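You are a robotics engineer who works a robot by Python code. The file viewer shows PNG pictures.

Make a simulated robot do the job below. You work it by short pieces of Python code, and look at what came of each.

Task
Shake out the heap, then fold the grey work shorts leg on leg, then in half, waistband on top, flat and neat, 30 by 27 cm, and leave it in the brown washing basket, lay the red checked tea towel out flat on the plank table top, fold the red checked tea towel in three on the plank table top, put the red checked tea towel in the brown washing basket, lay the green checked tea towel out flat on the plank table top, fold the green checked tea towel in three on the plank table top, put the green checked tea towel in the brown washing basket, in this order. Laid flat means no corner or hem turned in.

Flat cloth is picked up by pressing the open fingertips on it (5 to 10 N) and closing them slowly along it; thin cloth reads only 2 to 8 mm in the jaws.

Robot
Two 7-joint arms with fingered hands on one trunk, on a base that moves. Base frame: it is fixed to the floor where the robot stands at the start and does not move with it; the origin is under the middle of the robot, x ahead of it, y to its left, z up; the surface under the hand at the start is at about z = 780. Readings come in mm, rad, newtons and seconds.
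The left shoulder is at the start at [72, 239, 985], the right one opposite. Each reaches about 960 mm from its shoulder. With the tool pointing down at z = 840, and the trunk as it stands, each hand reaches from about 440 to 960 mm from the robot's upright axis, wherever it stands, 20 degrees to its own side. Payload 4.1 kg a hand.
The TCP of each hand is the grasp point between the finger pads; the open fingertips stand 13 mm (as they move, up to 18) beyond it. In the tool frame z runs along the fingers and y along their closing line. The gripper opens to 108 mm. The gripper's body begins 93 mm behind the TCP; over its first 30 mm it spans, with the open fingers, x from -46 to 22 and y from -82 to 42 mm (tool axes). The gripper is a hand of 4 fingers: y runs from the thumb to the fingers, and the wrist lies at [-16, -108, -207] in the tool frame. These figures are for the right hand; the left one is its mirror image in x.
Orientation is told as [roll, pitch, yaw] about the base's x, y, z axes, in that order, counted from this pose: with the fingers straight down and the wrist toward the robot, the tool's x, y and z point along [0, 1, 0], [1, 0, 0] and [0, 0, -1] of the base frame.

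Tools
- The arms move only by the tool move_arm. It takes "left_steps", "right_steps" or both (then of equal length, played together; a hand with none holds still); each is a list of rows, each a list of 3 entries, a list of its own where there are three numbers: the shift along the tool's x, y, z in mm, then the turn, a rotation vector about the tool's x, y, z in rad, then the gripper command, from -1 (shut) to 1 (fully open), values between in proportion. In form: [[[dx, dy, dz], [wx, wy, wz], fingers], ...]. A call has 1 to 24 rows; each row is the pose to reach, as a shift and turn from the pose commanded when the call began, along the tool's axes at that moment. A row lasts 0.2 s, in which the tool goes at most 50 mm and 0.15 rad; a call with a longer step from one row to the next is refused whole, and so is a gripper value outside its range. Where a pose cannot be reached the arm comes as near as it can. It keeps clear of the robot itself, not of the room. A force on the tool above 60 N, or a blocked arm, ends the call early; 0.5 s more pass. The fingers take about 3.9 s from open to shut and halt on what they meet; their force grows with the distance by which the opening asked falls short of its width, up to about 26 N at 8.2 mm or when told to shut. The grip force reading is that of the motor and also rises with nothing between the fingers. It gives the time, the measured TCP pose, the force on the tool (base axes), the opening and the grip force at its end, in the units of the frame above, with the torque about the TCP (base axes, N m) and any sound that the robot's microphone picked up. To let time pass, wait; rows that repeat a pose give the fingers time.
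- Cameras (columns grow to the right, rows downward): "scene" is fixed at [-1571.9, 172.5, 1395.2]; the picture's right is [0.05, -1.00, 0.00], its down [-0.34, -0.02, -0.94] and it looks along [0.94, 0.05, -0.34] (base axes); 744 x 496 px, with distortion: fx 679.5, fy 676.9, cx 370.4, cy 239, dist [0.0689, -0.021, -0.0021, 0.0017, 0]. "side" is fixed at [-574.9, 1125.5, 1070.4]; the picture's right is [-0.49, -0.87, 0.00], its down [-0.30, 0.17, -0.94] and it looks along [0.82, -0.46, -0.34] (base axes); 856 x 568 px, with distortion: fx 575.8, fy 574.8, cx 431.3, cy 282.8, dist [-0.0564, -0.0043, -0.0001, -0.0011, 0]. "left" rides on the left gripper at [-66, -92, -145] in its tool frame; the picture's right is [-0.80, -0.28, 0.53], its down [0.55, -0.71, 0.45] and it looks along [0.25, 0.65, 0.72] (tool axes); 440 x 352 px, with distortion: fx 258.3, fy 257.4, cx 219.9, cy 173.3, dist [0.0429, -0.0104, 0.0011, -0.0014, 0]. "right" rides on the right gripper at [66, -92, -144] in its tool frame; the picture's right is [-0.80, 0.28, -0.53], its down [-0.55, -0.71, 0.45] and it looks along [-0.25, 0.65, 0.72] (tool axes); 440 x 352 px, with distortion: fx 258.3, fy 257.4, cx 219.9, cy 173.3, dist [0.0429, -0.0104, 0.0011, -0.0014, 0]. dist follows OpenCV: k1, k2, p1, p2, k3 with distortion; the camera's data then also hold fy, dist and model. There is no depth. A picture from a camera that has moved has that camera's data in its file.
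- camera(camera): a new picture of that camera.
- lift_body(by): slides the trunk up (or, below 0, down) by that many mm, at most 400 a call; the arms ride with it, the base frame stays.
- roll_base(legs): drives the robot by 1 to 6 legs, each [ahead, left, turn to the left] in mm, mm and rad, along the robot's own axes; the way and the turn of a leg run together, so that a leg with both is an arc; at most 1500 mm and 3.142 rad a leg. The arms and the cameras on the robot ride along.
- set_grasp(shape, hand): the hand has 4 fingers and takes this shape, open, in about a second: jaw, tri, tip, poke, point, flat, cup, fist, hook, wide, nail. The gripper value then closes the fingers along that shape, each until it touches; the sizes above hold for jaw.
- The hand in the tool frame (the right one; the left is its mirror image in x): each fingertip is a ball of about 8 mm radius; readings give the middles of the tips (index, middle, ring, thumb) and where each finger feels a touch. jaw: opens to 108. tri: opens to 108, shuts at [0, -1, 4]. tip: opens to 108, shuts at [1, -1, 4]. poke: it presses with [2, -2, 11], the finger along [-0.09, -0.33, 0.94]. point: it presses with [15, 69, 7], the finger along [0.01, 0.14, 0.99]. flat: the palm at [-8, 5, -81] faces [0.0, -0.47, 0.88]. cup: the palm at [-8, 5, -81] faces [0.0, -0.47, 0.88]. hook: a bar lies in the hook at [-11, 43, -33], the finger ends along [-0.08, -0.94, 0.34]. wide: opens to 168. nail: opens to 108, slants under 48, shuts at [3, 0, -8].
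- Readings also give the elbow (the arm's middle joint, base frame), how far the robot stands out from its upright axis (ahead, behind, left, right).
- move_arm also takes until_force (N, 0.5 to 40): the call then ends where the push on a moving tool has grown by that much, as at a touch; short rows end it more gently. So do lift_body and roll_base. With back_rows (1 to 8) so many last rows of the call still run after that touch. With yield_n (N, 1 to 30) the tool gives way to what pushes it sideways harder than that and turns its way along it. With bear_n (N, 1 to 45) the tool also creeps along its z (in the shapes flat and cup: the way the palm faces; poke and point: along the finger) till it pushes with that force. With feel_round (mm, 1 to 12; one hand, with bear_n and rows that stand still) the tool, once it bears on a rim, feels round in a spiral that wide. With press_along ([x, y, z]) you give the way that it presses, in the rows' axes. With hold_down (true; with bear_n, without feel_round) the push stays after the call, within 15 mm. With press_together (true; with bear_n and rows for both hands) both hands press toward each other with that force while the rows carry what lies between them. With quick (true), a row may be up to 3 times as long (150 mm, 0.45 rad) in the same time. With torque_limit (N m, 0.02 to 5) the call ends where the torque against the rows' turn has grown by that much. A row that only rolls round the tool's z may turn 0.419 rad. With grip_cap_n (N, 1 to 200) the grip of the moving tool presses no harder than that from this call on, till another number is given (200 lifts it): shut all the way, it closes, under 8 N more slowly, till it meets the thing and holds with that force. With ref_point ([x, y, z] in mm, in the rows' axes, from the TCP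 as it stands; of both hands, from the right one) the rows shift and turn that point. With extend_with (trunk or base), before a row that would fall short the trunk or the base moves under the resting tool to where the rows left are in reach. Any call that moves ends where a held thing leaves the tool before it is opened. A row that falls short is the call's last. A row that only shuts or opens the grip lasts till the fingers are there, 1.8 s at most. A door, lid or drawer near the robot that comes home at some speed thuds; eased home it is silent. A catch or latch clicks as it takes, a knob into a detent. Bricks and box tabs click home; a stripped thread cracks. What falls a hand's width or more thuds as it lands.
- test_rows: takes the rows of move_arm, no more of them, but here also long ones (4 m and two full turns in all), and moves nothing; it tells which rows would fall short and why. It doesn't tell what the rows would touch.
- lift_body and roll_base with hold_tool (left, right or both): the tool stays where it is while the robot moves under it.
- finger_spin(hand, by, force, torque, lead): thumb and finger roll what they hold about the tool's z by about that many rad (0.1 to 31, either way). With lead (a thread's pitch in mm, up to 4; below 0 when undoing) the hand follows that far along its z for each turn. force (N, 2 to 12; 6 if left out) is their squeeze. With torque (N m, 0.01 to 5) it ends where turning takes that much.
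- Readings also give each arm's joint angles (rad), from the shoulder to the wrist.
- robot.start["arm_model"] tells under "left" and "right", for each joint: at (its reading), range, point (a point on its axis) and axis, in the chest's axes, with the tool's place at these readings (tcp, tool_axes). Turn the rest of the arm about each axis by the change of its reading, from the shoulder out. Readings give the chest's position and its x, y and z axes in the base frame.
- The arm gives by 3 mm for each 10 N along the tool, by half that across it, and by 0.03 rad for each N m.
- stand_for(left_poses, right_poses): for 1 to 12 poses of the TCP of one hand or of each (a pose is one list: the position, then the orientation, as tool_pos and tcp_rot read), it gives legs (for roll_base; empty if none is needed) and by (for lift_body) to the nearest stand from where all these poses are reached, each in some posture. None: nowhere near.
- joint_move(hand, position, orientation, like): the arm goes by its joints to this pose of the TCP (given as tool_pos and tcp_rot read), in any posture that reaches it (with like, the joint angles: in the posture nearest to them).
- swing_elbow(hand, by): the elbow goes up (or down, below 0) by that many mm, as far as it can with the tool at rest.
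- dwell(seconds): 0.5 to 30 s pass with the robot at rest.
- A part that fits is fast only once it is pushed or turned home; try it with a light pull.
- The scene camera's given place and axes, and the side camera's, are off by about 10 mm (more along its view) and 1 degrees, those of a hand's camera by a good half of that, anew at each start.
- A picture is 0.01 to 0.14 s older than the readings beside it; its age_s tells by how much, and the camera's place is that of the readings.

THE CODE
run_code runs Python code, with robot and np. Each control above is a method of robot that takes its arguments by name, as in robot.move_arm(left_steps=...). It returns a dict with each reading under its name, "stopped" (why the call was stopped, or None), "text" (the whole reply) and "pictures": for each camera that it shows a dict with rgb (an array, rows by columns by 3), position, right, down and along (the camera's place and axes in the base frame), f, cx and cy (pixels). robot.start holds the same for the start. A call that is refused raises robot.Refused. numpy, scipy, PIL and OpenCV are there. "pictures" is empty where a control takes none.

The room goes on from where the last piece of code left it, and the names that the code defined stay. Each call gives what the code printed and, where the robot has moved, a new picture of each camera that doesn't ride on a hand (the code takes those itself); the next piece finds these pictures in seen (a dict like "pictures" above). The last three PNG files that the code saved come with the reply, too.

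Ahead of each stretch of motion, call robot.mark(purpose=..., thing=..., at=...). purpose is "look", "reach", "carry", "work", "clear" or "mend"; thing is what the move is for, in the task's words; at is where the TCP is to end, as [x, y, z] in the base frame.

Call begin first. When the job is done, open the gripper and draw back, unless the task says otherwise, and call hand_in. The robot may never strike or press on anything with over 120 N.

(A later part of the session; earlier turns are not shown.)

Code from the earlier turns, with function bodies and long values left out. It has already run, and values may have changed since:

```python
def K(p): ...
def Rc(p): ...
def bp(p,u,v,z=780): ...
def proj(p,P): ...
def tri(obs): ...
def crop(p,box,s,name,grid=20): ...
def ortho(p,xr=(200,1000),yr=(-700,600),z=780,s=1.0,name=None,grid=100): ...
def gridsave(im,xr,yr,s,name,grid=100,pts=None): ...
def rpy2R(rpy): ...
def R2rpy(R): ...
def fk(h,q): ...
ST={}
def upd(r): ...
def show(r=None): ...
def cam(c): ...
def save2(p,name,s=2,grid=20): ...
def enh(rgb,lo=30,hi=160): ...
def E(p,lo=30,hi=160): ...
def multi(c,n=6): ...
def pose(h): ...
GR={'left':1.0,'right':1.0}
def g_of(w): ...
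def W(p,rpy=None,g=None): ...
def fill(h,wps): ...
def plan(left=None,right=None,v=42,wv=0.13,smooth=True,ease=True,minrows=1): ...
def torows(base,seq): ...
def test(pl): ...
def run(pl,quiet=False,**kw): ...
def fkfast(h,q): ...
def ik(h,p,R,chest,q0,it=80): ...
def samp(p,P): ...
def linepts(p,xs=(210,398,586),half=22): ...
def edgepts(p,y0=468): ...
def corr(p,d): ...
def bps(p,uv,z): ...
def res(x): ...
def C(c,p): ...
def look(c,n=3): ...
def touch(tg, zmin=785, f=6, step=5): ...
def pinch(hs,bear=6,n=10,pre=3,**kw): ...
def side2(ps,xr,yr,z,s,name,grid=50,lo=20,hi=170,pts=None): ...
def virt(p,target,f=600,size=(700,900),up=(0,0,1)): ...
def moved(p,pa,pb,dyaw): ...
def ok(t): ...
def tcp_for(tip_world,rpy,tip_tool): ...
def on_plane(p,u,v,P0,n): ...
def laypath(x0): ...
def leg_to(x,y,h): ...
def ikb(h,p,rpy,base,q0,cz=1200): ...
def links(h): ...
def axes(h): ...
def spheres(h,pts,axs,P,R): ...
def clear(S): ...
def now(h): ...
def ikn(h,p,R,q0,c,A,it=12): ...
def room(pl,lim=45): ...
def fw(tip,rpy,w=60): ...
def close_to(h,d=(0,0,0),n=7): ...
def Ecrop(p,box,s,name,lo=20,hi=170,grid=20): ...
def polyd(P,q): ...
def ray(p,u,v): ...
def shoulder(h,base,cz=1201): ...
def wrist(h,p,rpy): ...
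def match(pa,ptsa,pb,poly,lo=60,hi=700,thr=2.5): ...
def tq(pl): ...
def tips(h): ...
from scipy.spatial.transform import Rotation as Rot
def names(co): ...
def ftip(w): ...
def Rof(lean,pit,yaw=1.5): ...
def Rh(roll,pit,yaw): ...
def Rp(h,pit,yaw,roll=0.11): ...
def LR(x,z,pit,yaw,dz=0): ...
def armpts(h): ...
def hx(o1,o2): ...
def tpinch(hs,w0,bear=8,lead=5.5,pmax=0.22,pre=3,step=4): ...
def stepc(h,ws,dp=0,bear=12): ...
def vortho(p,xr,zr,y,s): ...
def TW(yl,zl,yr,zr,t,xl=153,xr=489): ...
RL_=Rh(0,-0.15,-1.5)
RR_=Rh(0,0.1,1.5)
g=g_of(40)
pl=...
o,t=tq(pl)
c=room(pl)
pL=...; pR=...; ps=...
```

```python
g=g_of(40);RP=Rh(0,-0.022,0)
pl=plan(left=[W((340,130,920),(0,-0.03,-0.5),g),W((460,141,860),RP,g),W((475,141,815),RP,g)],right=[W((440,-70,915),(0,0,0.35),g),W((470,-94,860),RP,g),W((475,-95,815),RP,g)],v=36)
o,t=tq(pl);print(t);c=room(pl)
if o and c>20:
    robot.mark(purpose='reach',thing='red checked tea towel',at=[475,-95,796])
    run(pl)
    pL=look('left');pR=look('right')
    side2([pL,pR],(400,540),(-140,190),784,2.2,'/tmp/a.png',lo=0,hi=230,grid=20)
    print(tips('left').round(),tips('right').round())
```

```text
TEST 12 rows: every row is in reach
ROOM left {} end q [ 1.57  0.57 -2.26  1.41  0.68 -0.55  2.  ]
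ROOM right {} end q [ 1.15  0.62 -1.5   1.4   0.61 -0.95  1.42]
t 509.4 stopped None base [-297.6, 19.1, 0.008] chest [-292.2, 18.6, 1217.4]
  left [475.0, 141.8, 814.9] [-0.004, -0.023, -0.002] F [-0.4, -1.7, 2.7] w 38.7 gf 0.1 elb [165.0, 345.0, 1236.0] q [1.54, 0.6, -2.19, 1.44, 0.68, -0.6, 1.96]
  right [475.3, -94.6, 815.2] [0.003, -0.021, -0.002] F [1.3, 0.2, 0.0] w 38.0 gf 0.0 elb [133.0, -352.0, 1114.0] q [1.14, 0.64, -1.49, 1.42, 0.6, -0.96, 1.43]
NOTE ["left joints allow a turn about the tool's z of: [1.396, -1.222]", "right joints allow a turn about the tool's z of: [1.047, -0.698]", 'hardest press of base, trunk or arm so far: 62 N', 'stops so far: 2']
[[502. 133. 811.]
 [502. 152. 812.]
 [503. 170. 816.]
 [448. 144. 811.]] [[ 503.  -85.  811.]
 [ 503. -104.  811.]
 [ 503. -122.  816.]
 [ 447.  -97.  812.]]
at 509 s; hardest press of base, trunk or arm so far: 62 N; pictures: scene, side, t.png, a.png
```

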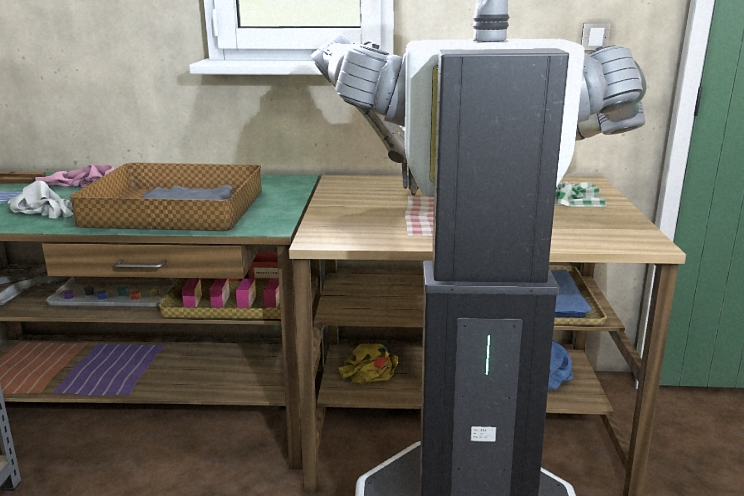

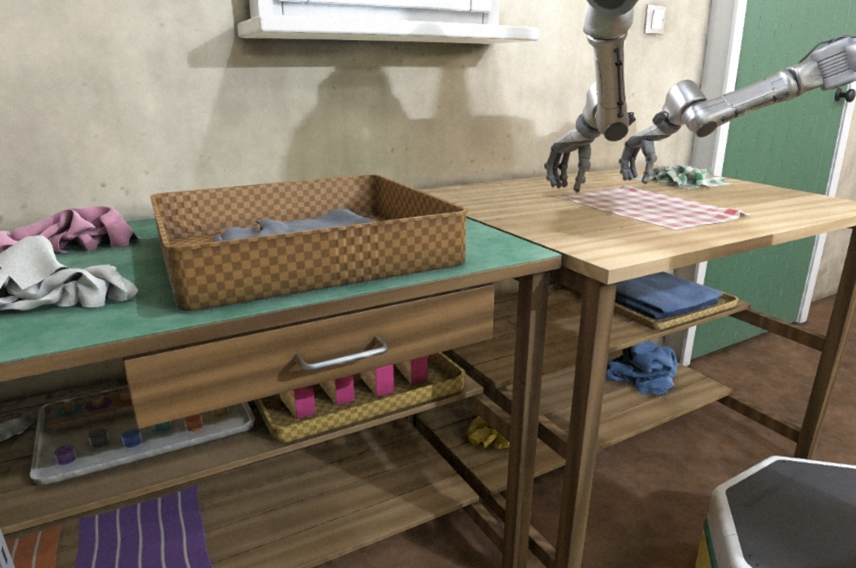

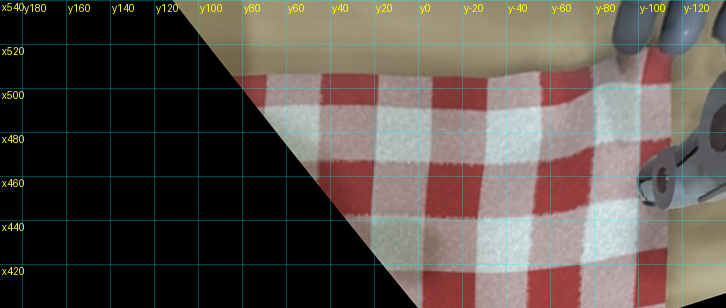

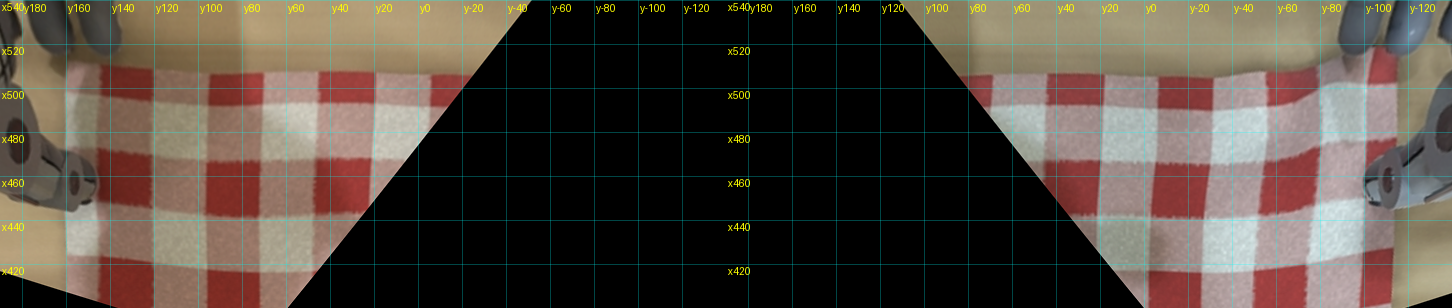

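```python
def pinch2(hs,w0,bear=12,dp=-0.02,pre=4):
    ws=[w0]*pre+list(np.arange(w0-4,15.9,-4))+[0]*4;rows={}
    for h in hs:
        p,R=pose(h);rr=[]
        for i,w in enumerate(ws):
            f=max(0,i+1-pre)/(len(ws)-pre)
            ax=R.T@(Rot.from_euler('z',ST[h+'_tcp_rot'][2]).as_matrix()@np.array([0,dp*f,0]))
            rr.append([[0,0,0],ax.round(4).tolist(),g_of(w)])
        rows[h+'_steps']=rr
    r=upd(robot.move_arm(**rows,bear_n=bear))
    if r['stopped'] and 'left the tool' in r['stopped']:
        print('first',r['stopped'])
        r=upd(robot.move_arm(**{h+'_steps':[[[0,0,0],[0,0,0],-1.0]]*6 for h in hs},bear_n=bear))
    for h in hs: GR[h]=-1.
    show();print([ST[h+'_fingertips'] for h in hs]);return r
robot.mark(purpose='reach',thing='red checked tea towel',at=[477,-95,794])
touch({'left':(477,141),'right':(477,-95)},zmin=790,f=6,step=4)
pinch2(['left','right'],40)
pL=look('left');pR=look('right')
Ecrop(pL,(160,110,400,310),4,'/tmp/b.png',lo=0,hi=220);Ecrop(pR,(40,110,280,310),4,'/tmp/c.png',lo=0,hi=200)
```

```text
t 511.6 stopped stopped in row 7 (right hand): the force on the tool changed by as much as was asked; the commanded pose now lies on the row's line, as far along as the tool got base [-297.6, 19.1, 0.008] chest [-292.8, 18.7, 1217.3]
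  left [477.8, 140.6, 794.4] [-0.003, -0.019, -0.004] F [0.3, -0.7, 3.7] w 39.9 gf 0.1 elb [166.0, 340.0, 1216.0] q [1.5, 0.57, -2.18, 1.38, 0.66, -0.58, 1.94]
  right [477.0, -94.3, 794.6] [0.003, -0.019, -0.002] F [0.0, 0.0, 3.8] w 38.4 gf 0.1 elb [130.0, -344.0, 1100.0] q [1.12, 0.6, -1.49, 1.37, 0.58, -0.93, 1.42]
NOTE ["left joints allow a turn about the tool's z of: [1.396, -1.222]", "right joints allow a turn about the tool's z of: [1.047, -0.698]", 'hardest press of base, trunk or arm so far: 62 N', 'stops so far: 2', "stopped in row 7 (right hand): the force on the tool changed by as much as was asked; the commanded pose now lies on the row's line, as far along as the tool got"]
t 514.9 stopped None base [-297.6, 19.1, 0.008] chest [-296.0, 18.3, 1217.5]
  left [478.2, 139.0, 793.1] [-0.004, -0.052, 0.0] F [-1.2, -3.3, 15.4] w 5.5 gf 25.8 elb [164.0, 343.0, 1206.0] q [1.47, 0.57, -2.15, 1.37, 0.6, -0.61, 1.97]
  right [478.0, -95.8, 791.8] [0.005, -0.056, -0.002] F [0.9, -1.3, 14.2] w 10.7 gf 25.7 elb [127.0, -345.0, 1092.0] q [1.09, 0.6, -1.48, 1.36, 0.52, -0.91, 1.45]
[[[-7.4, 11.0, 3.5], [10.5, 8.3, 2.6], [28.3, 5.7, 0.3], [-3.6, 0.4, -1.9]], [[8.0, 10.1, 2.7], [-9.9, 11.2, 2.7], [-27.3, 7.9, -0.1], [2.0, -3.1, -1.7]]]
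at 516 s; hardest press of base, trunk or arm so far: 62 N; pictures: scene, side, b.png, c.png
```

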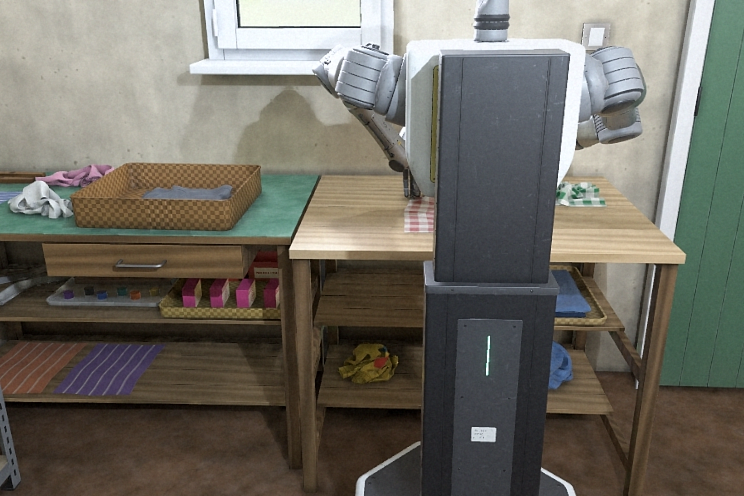

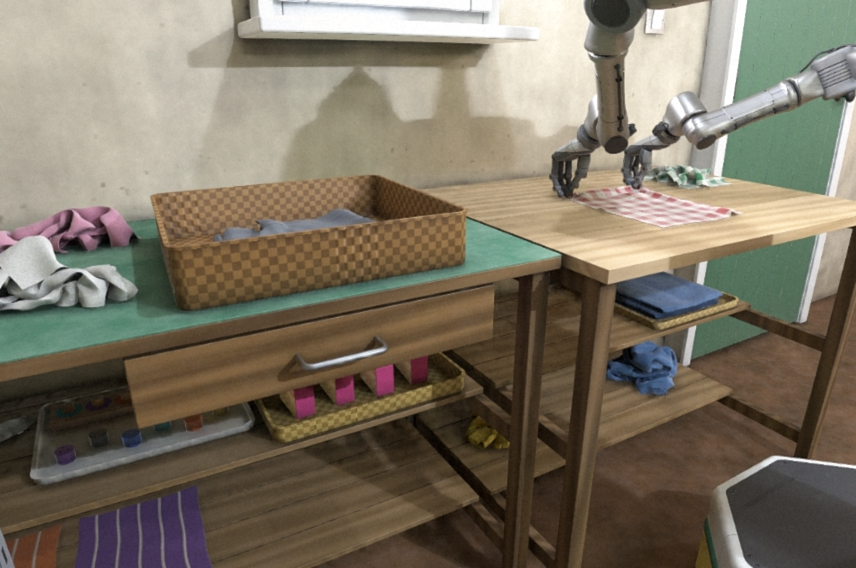

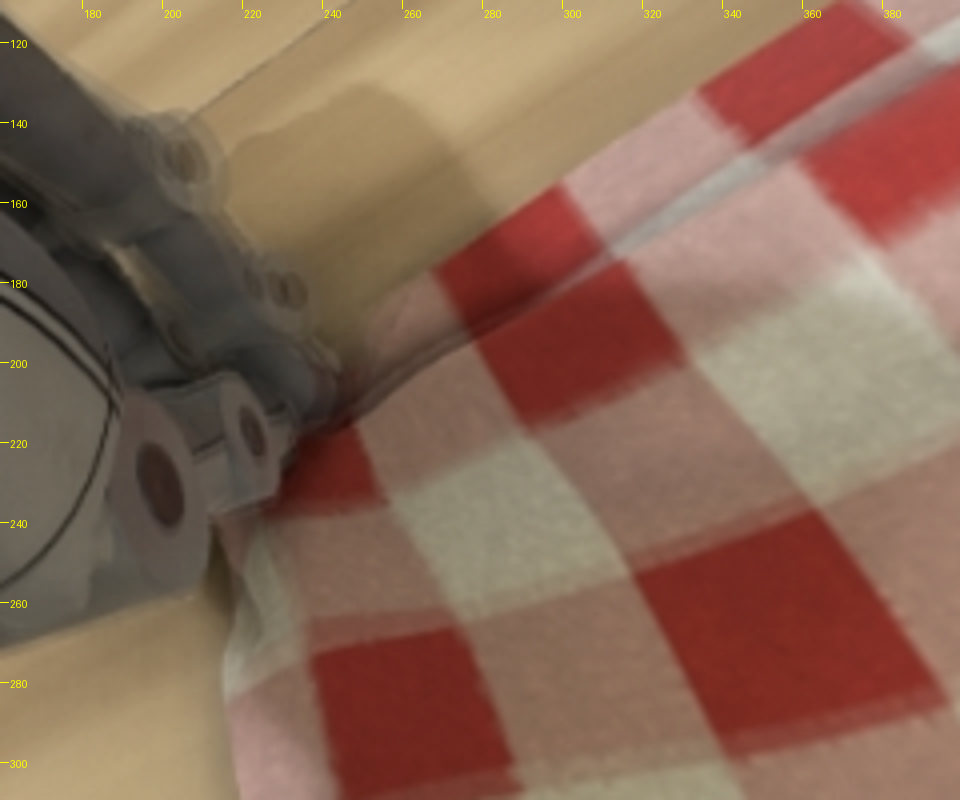

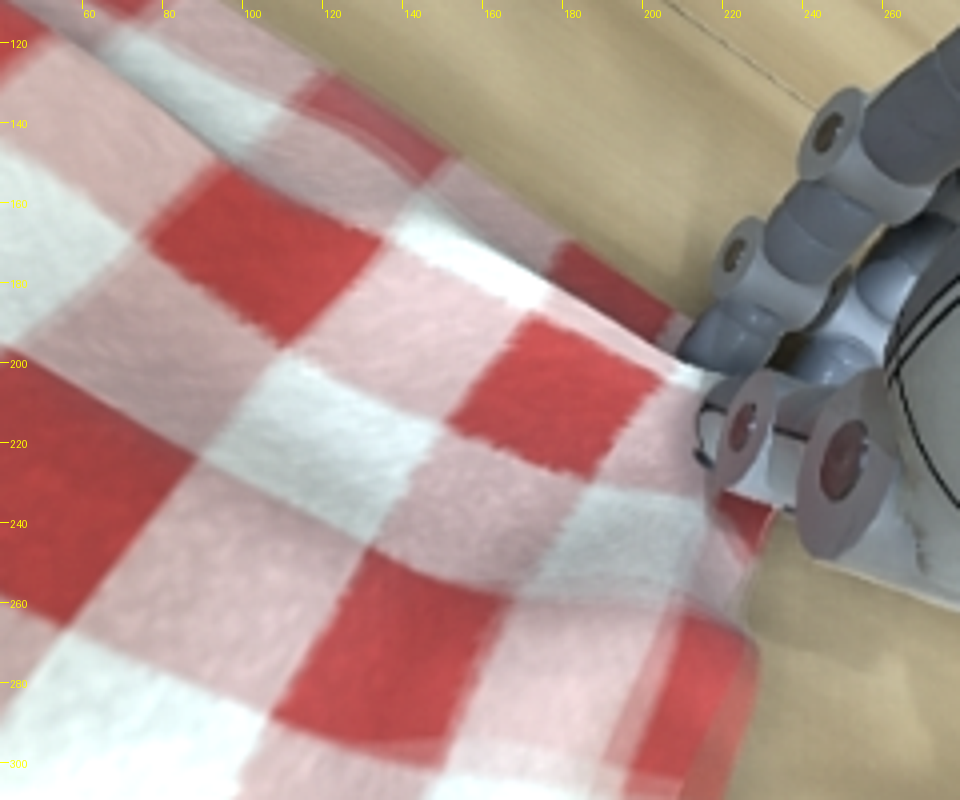

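```python
def FW(x,z,pit,yl=140,yr=-96): return W((x,yl,z),Rh(0,pit,0)),W((x,yr,z),Rh(0,pit,0))
ws=[FW(472,812,-0.05),FW(452,845,-0.1),FW(410,868,-0.25),FW(368,850,-0.42),FW(346,822,-0.55)]
pl=plan(left=[w[0] for w in ws],right=[w[1] for w in ws],v=16,wv=0.07)
o,t=tq(pl);print(len(pl['left']),t);c=room(pl)
if o and c>20:
    robot.mark(purpose='work',thing='red checked tea towel',at=[346,-96,822])
    run(pl)
    ps=look('side');pL=look('left');pR=look('right')
    Ecrop(ps,(560,150,770,240),5,'/tmp/a.png',lo=0,hi=255)
    save2(E(pL,0,240),'/tmp/b.png',2);save2(E(pR,0,220),'/tmp/c.png',2)
```

```text
13 TEST 13 rows: every row is in reach
ROOM left {} end q [ 1.29  0.71 -2.16  1.87 -0.22 -1.38  2.42]
ROOM right {} end q [ 0.82  0.75 -1.55  1.84 -0.39 -1.29  1.9 ]
t 518.2 stopped stopped in row 5 (left hand): the held thing left the tool; the commanded pose is now the measured one base [-297.6, 19.1, 0.008] chest [-292.8, 18.7, 1216.7]
  left [452.1, 141.1, 834.4] [0.005, -0.086, 0.002] F [0.7, 0.6, -0.5] w 0.0 gf 26.0 elb [158.0, 370.0, 1244.0] q [1.54, 0.67, -2.14, 1.58, 0.52, -0.73, 2.04]
  right [452.4, -95.6, 833.8] [-0.005, -0.082, -0.002] F [1.6, 0.1, -0.4] w 1.8 gf 25.9 elb [121.0, -375.0, 1109.0] q [1.1, 0.69, -1.45, 1.57, 0.48, -1.05, 1.49]
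NOTE ["left joints allow a turn about the tool's z of: [1.92, -1.92]", "right joints allow a turn about the tool's z of: [1.222, -0.873]", 'hardest press of base, trunk or arm so far: 62 N', 'stops so far: 2', 'stopped in row 5 (left hand): the held thing left the tool; the commanded pose is now the measured one']
at 518 s; hardest press of base, trunk or arm so far: 62 N; pictures: scene, side, a.png, b.png, c.png
```

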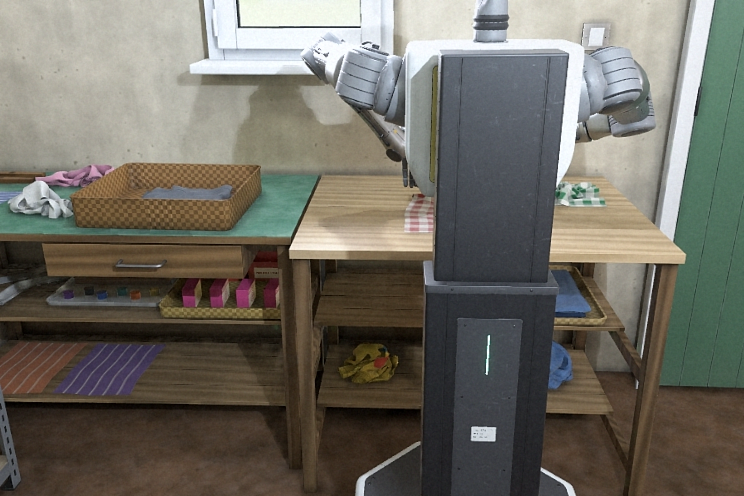

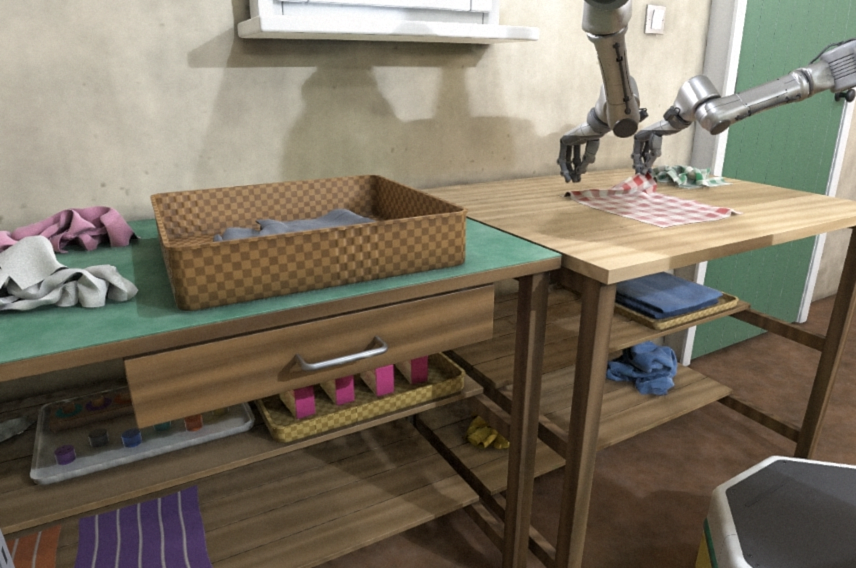

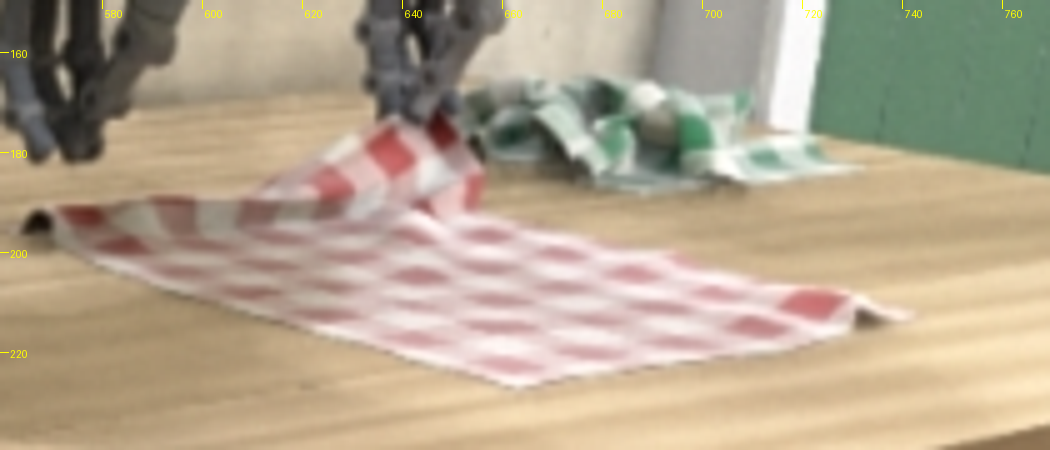

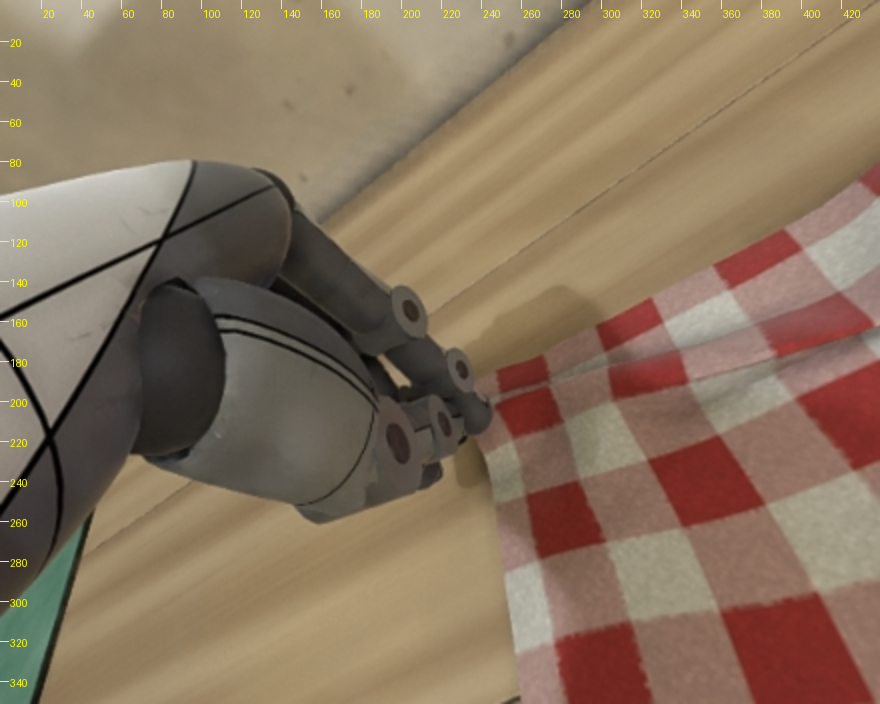

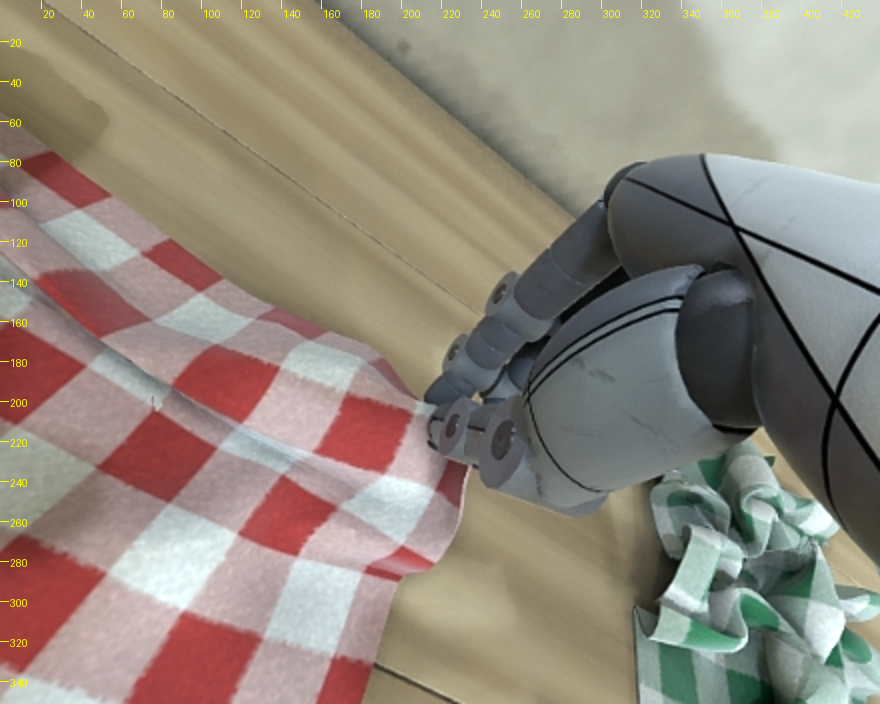

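```python
g=g_of(48);p,R=pose('left')
seq=[(p+np.array([16,0,-14])*k/8,Rh(0,-0.09+0.068*k/8,0),g) for k in range(1,9)]
robot.mark(purpose='mend',thing='red checked tea towel',at=[468,141,820])
run({'left':seq})
ps=look('side');pL=look('left');pR=look('right')
side2([pL],(380,540),(0,190),784,4,'/tmp/a.png',lo=0,hi=230,grid=20)
Ecrop(ps,(550,170,620,215),14,'/tmp/b.png',lo=0,hi=255,grid=10);save2(E(pL,0,240),'/tmp/c.png',2)
```

```text
t 521.2 stopped None base [-297.6, 19.1, 0.008] chest [-292.1, 18.7, 1216.8]
  left [468.6, 141.8, 820.5] [-0.003, -0.028, 0.0] F [-0.2, -2.3, 4.1] w 46.5 gf 0.0 elb [163.0, 354.0, 1237.0] q [1.54, 0.62, -2.16, 1.48, 0.66, -0.64, 1.95]
  right [452.5, -95.8, 833.6] [-0.004, -0.079, -0.002] F [0.5, 0.1, 0.6] w 1.8 gf 25.6 elb [121.0, -375.0, 1110.0] q [1.11, 0.69, -1.45, 1.57, 0.48, -1.05, 1.49]
NOTE ["left joints allow a turn about the tool's z of: [1.571, -1.571]", 'hardest press of base, trunk or arm so far: 62 N', 'stops so far: 2']
at 521 s; hardest press of base, trunk or arm so far: 62 N; pictures: scene, side, a.png, b.png, c.png
```

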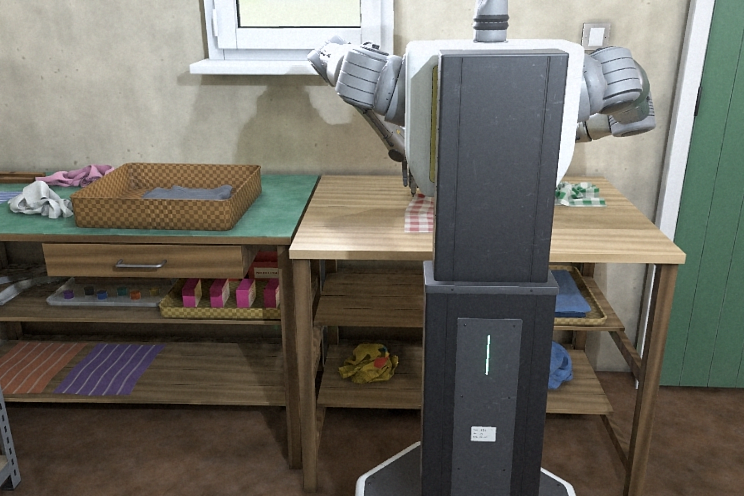

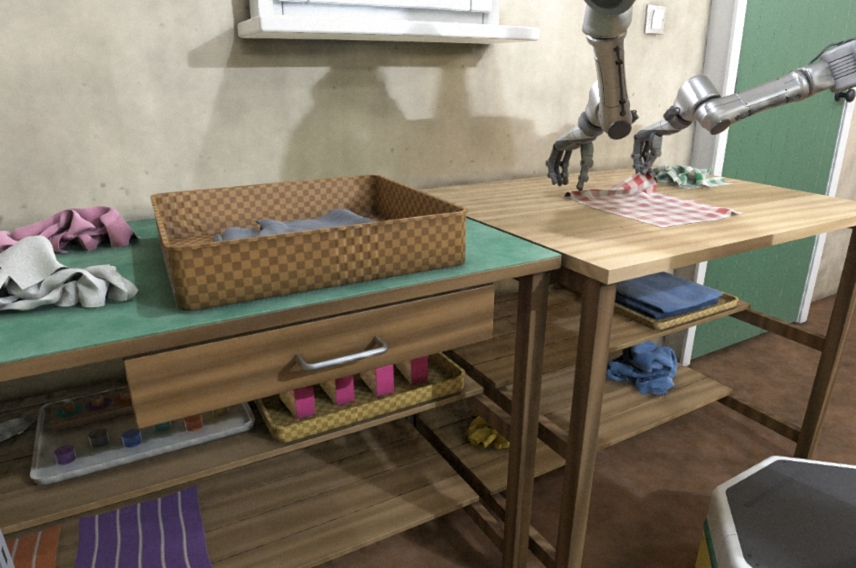

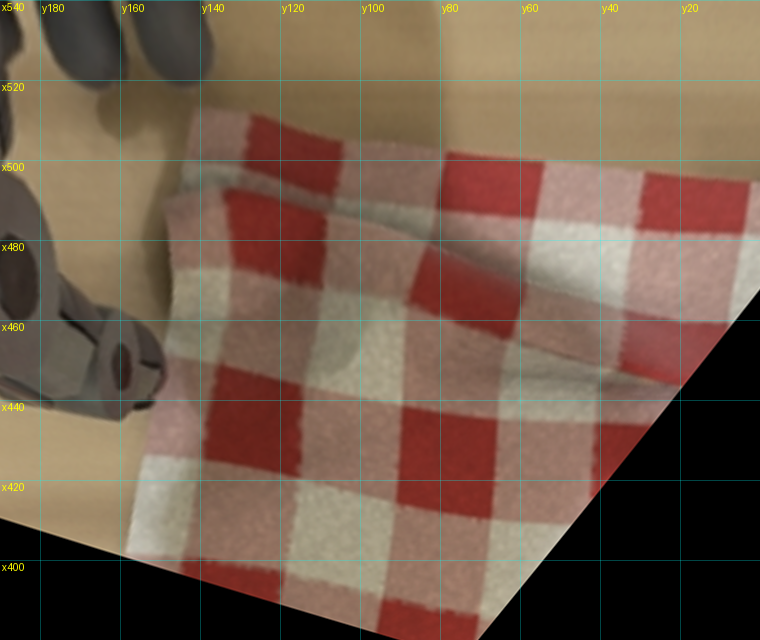

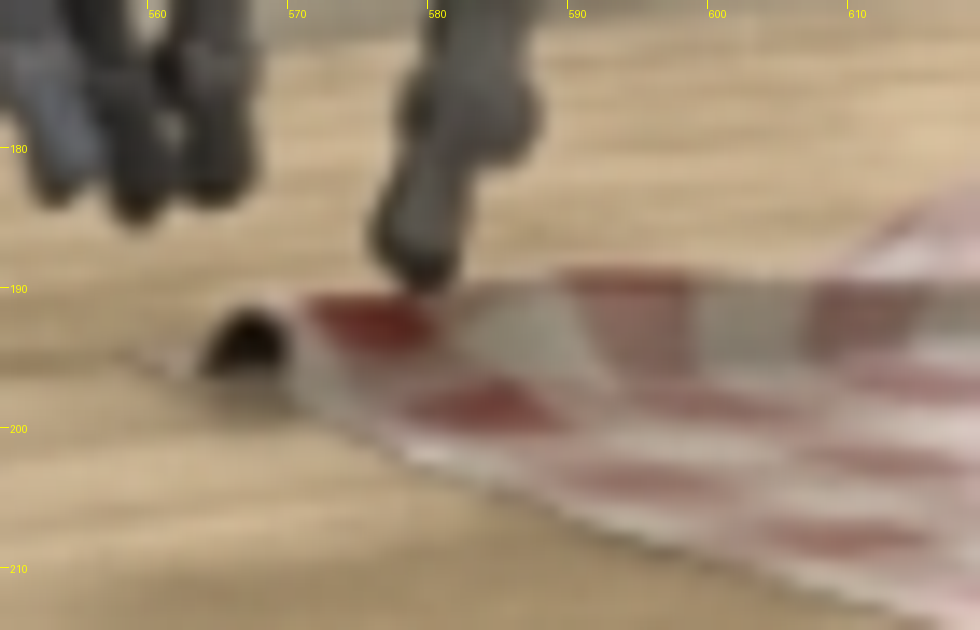

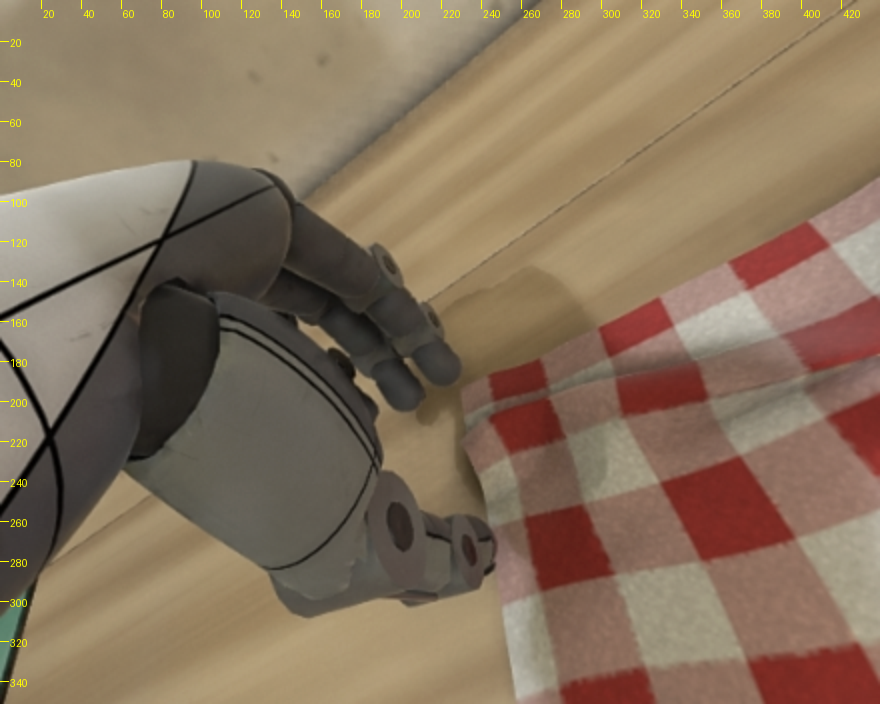

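```python
import types
_src=None
def pinch2(hs,w0,bear=12,dp=-0.02,pre=4,cap=14):
    ws=[w0]*pre+list(np.arange(w0-4,15.9,-4))+[0]*4;rows={}
    for h in hs:
        p,R=pose(h);rr=[]
        for i,w in enumerate(ws):
            f=max(0,i+1-pre)/(len(ws)-pre)
            ax=R.T@(Rot.from_euler('z',ST[h+'_tcp_rot'][2]).as_matrix()@np.array([0,dp*f,0]))
            rr.append([[0,0,0],ax.round(4).tolist(),g_of(w)])
        rows[h+'_steps']=rr
    r=upd(robot.move_arm(**rows,bear_n=bear,grip_cap_n=cap))
    if r['stopped'] and 'left the tool' in r['stopped']:
        print('first',r['stopped'])
        r=upd(robot.move_arm(**{h+'_steps':[[[0,0,0],[0,0,0],-1.0]]*6 for h in hs},bear_n=bear))
    for h in hs: GR[h]=-1.
    show();print([ST[h+'_fingertips'] for h in hs]);return r
pl=plan(left=[W((473,119,808),Rh(0,-0.022,-0.15),g_of(44))],v=12)
robot.mark(purpose='mend',thing='red checked tea towel',at=[473,119,794])
run(pl,quiet=True)
touch({'left':None},zmin=790,f=6,step=4)
pinch2(['left'],44)
pL=look('left',1);Ecrop(pL,(160,110,400,310),4,'/tmp/b.png',lo=0,hi=220)
```

```text
NOTE ["left joints allow a turn about the tool's z of: [1.222, -1.222]", 'hardest press of base, trunk or arm so far: 62 N', 'stops so far: 2']
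t 524.3 stopped stopped in row 5 (left hand): the force on the tool changed by as much as was asked; the commanded pose now lies on the row's line, as far along as the tool got base [-297.6, 19.1, 0.008] chest [-292.3, 18.5, 1217.1]
  left [472.8, 118.4, 794.0] [0.005, -0.012, -0.147] F [-2.2, -2.5, 1.9] w 45.4 gf 0.1 elb [167.0, 335.0, 1216.0] q [1.5, 0.55, -2.18, 1.37, 0.64, -0.51, 1.86]
  right [452.5, -95.9, 833.5] [-0.004, -0.079, -0.002] F [0.0, -0.6, 1.1] w 1.8 gf 25.8 elb [121.0, -375.0, 1110.0] q [1.1, 0.69, -1.45, 1.57, 0.48, -1.05, 1.49]
NOTE ["left joints allow a turn about the tool's z of: [1.222, -1.047]", 'hardest press of base, trunk or arm so far: 62 N', 'stops so far: 2', "stopped in row 5 (left hand): the force on the tool changed by as much as was asked; the commanded pose now lies on the row's line, as far along as the tool got"]
t 527.8 stopped None base [-297.6, 19.1, 0.008] chest [-293.7, 18.4, 1217.2]
  left [474.6, 118.9, 791.7] [0.002, -0.044, -0.15] F [1.7, -0.7, 12.9] w 14.6 gf 13.7 elb [165.0, 342.0, 1205.0] q [1.47, 0.56, -2.15, 1.36, 0.56, -0.52, 1.88]
  right [452.1, -95.9, 833.9] [-0.004, -0.079, -0.002] F [-0.2, 0.1, -0.6] w 1.8 gf 25.8 elb [121.0, -374.0, 1110.0] q [1.1, 0.69, -1.45, 1.57, 0.48, -1.04, 1.49]
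[[[-7.7, 12.2, 3.1], [9.6, 11.7, 3.2], [28.0, 10.2, -0.2], [-1.9, -3.8, -0.3]]]
at 528 s; hardest press of base, trunk or arm so far: 62 N; pictures: scene, side, b.png
```

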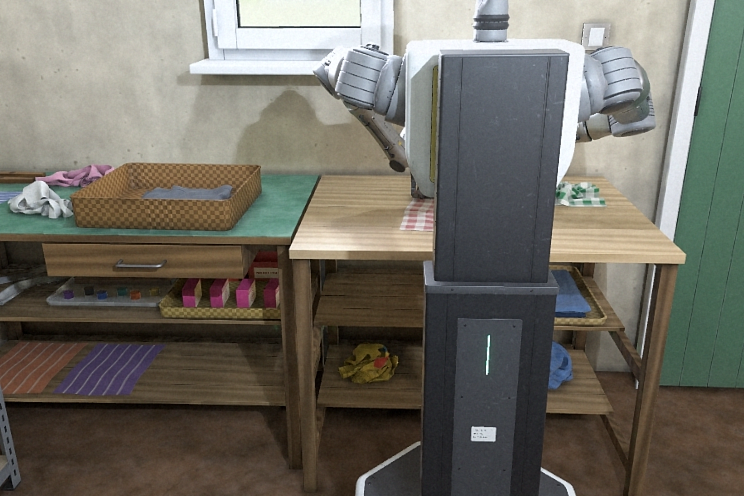

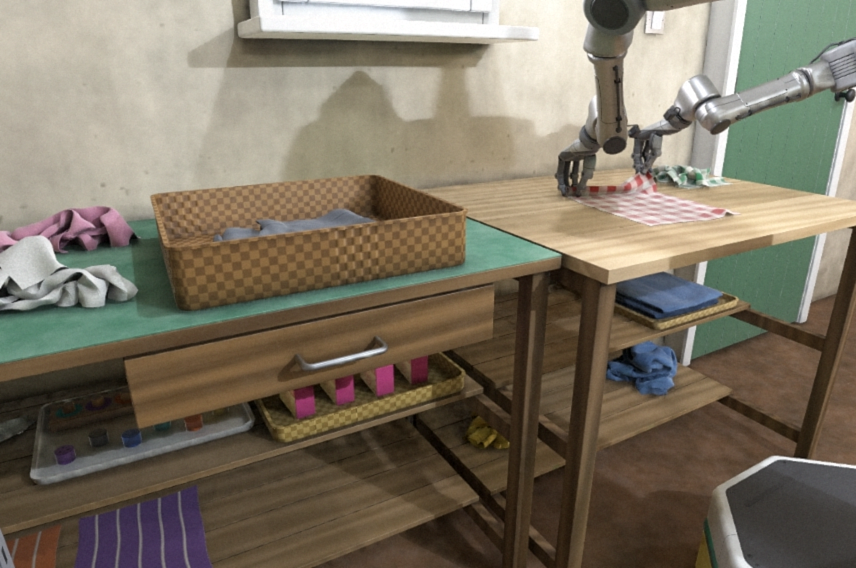

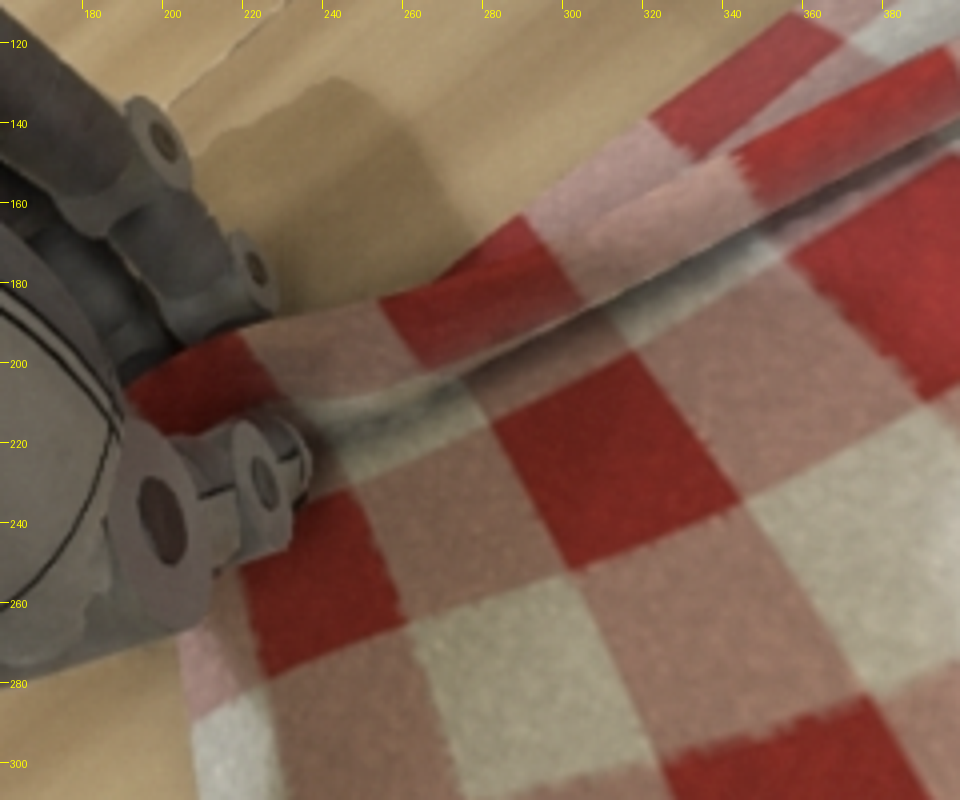

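```python
ps=look('side');pc=look('scene');pR=look('right');pL=look('left')
side2([ps],(100,540),(-160,220),783,2,'/tmp/a.png',lo=0,hi=255)
side2([pL,pR],(340,540),(-160,200),784,2,'/tmp/b.png',lo=0,hi=230)
Ecrop(ps,(560,160,760,240),6,'/tmp/c.png',lo=0,hi=255,grid=10)
print('flat ref D',bp(ps,674,229,783).round(),'B',bp(ps,751,214,783).round(),'C',bp(ps,556,196,783).round())
```

```text
flat ref D [152. 157. 783.] B [ 158. -115.  783.] C [521. 146. 783.]
at 528 s; hardest press of base, trunk or arm so far: 62 N; pictures: t.png, b.png, c.png
```

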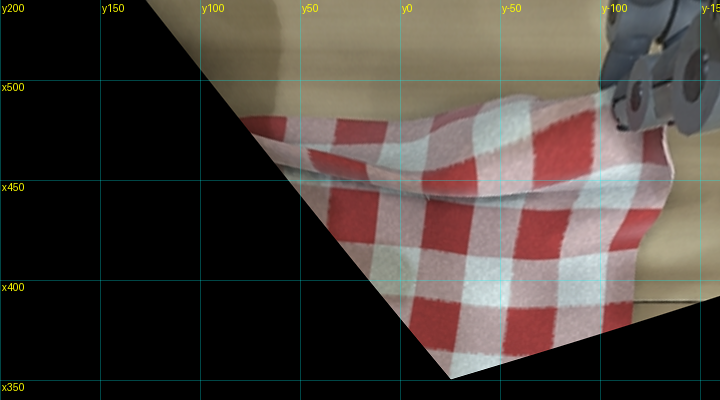

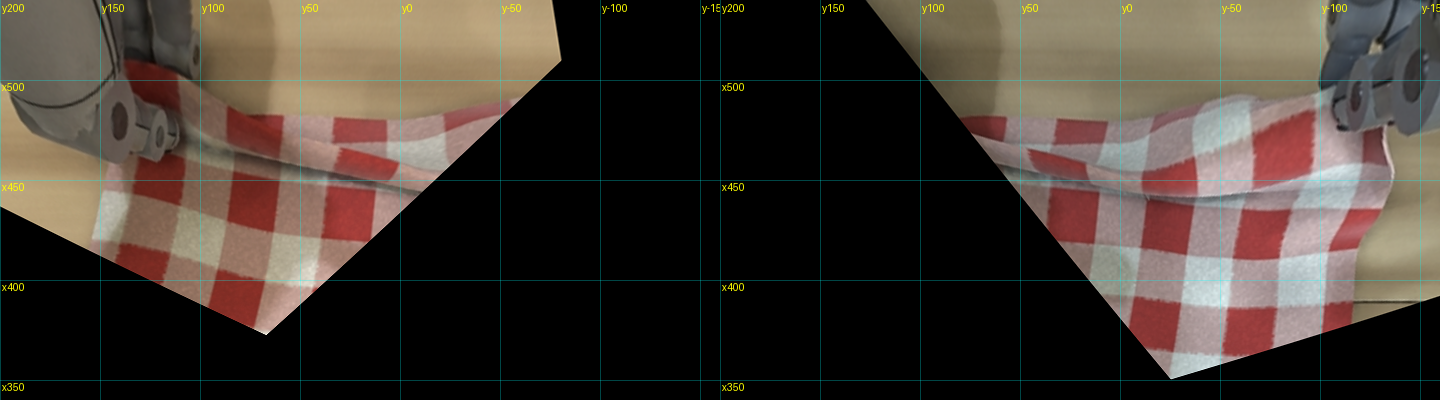

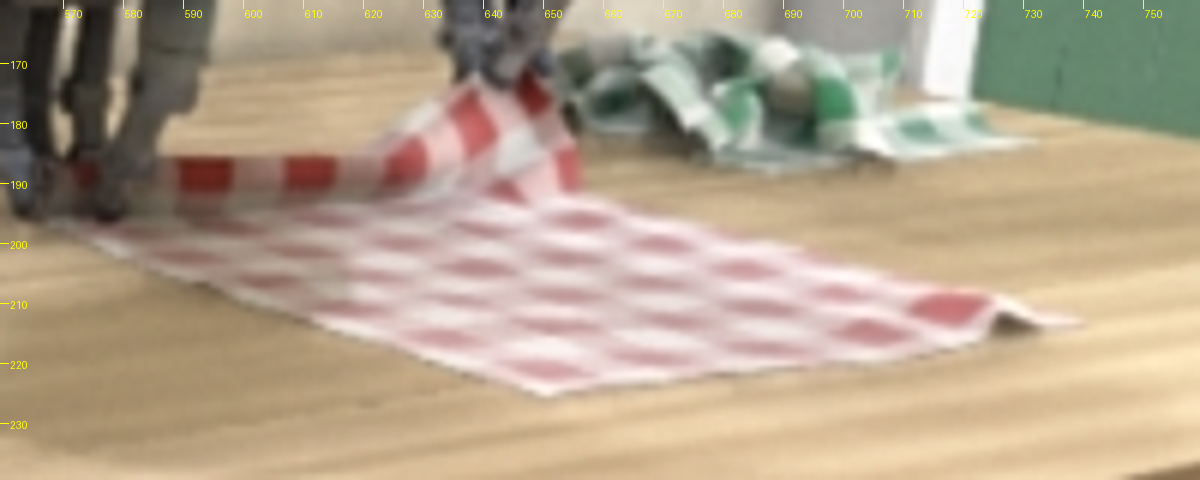

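```python
def FW(l,r,pit,yaw=-0.12): return W(l,Rh(0,pit,yaw)),W(r,Rh(0,pit,yaw))
ws=[FW((472,120,818),(447,-96,842),-0.08),FW((452,123,842),(415,-95,860),-0.2),FW((418,127,846),(372,-93,852),-0.42),FW((386,131,824),(337,-91,824),-0.7)]
pl=plan(left=[w[0] for w in ws],right=[w[1] for w in ws],v=14,wv=0.07)
o,t=tq(pl);print(len(pl['left']),t);c=room(pl)
if o and c>20:
    robot.mark(purpose='work',thing='red checked tea towel',at=[337,-91,824])
    run(pl)
    ps=look('side');pL=look('left');pR=look('right')
    Ecrop(ps,(560,150,770,240),5,'/tmp/a.png',lo=0,hi=255)
    save2(E(pL,0,240),'/tmp/b.png',2);save2(E(pR,0,220),'/tmp/c.png',2)
```

```text
13 TEST 13 rows: every row is in reach
ROOM left {'table': (32, 'wrist', 12)} end q [ 1.15  0.74 -2.01  1.68 -0.5  -1.24  2.37]
ROOM right {'table': (17, 'fore', 12)} end q [ 0.84  0.66 -1.64  1.79 -0.5  -1.53  2.02]
at 528 s; hardest press of base, trunk or arm so far: 62 N; pictures: scene, side
```

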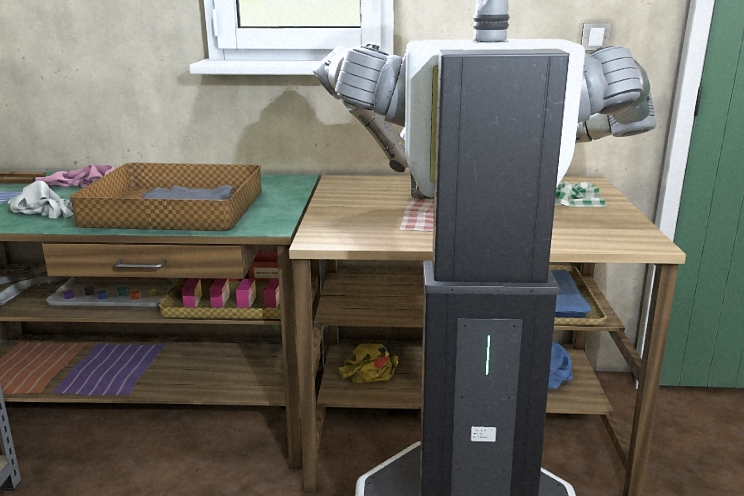

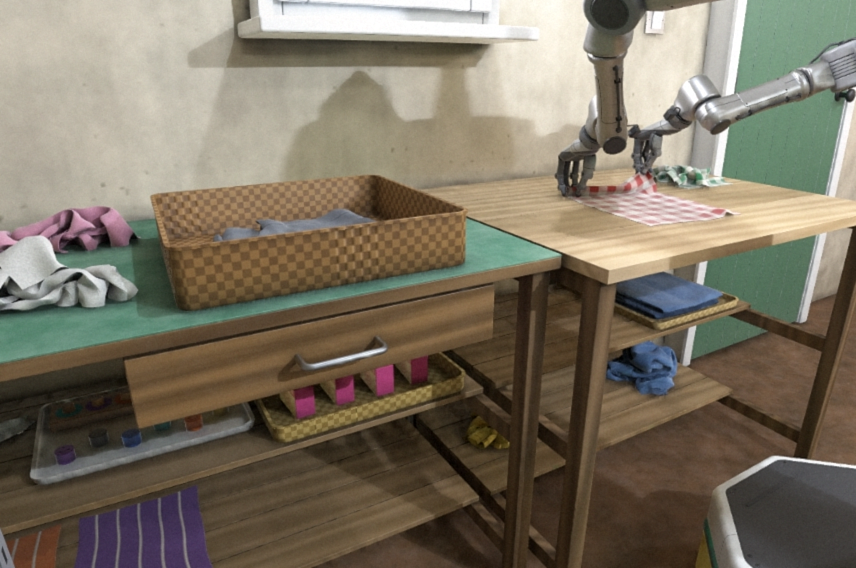

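```python
ws=[FW((472,120,818),(447,-96,842),-0.08),FW((452,123,842),(415,-95,860),-0.18),FW((418,127,846),(372,-93,853),-0.36),FW((386,131,826),(337,-91,827),-0.55)]
pl=plan(left=[w[0] for w in ws],right=[w[1] for w in ws],v=14,wv=0.07)
o,t=tq(pl);print(len(pl['left']),t);c=room(pl)
if o and c>25:
    robot.mark(purpose='work',thing='red checked tea towel',at=[337,-91,827])
    run(pl)
    ps=look('side');pL=look('left');pR=look('right')
    Ecrop(ps,(560,150,770,240),5,'/tmp/a.png',lo=0,hi=255)
    save2(E(pL,0,240),'/tmp/b.png',2);save2(E(pR,0,220),'/tmp/c.png',2)
```

```text
12 TEST 12 rows: every row is in reach
ROOM left {} end q [ 1.22  0.76 -2.01  1.75 -0.32 -1.14  2.3 ]
ROOM right {} end q [ 0.87  0.69 -1.6   1.87 -0.32 -1.49  1.95]
t 531.4 stopped None base [-297.6, 19.1, 0.008] chest [-293.3, 18.9, 1216.9]
  left [384.1, 131.7, 820.0] [-0.004, -0.538, -0.119] F [4.3, -2.4, 1.5] w 8.2 gf 13.9 elb [119.0, 435.0, 1143.0] q [1.22, 0.76, -2.01, 1.75, -0.32, -1.14, 2.29]
  right [337.9, -91.7, 826.1] [0.002, -0.552, -0.12] F [-0.3, 1.7, -1.3] w 0.0 gf 26.2 elb [65.0, -402.0, 1032.0] q [0.86, 0.7, -1.59, 1.87, -0.33, -1.49, 1.94]
NOTE ["left joints allow a turn about the tool's z of: [1.047, -1.92]", "right joints allow a turn about the tool's z of: [1.222, -6.283]", 'hardest press of base, trunk or arm so far: 62 N', 'stops so far: 2']
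at 532 s; hardest press of base, trunk or arm so far: 62 N; pictures: scene, side, a.png, b.png, c.png
```

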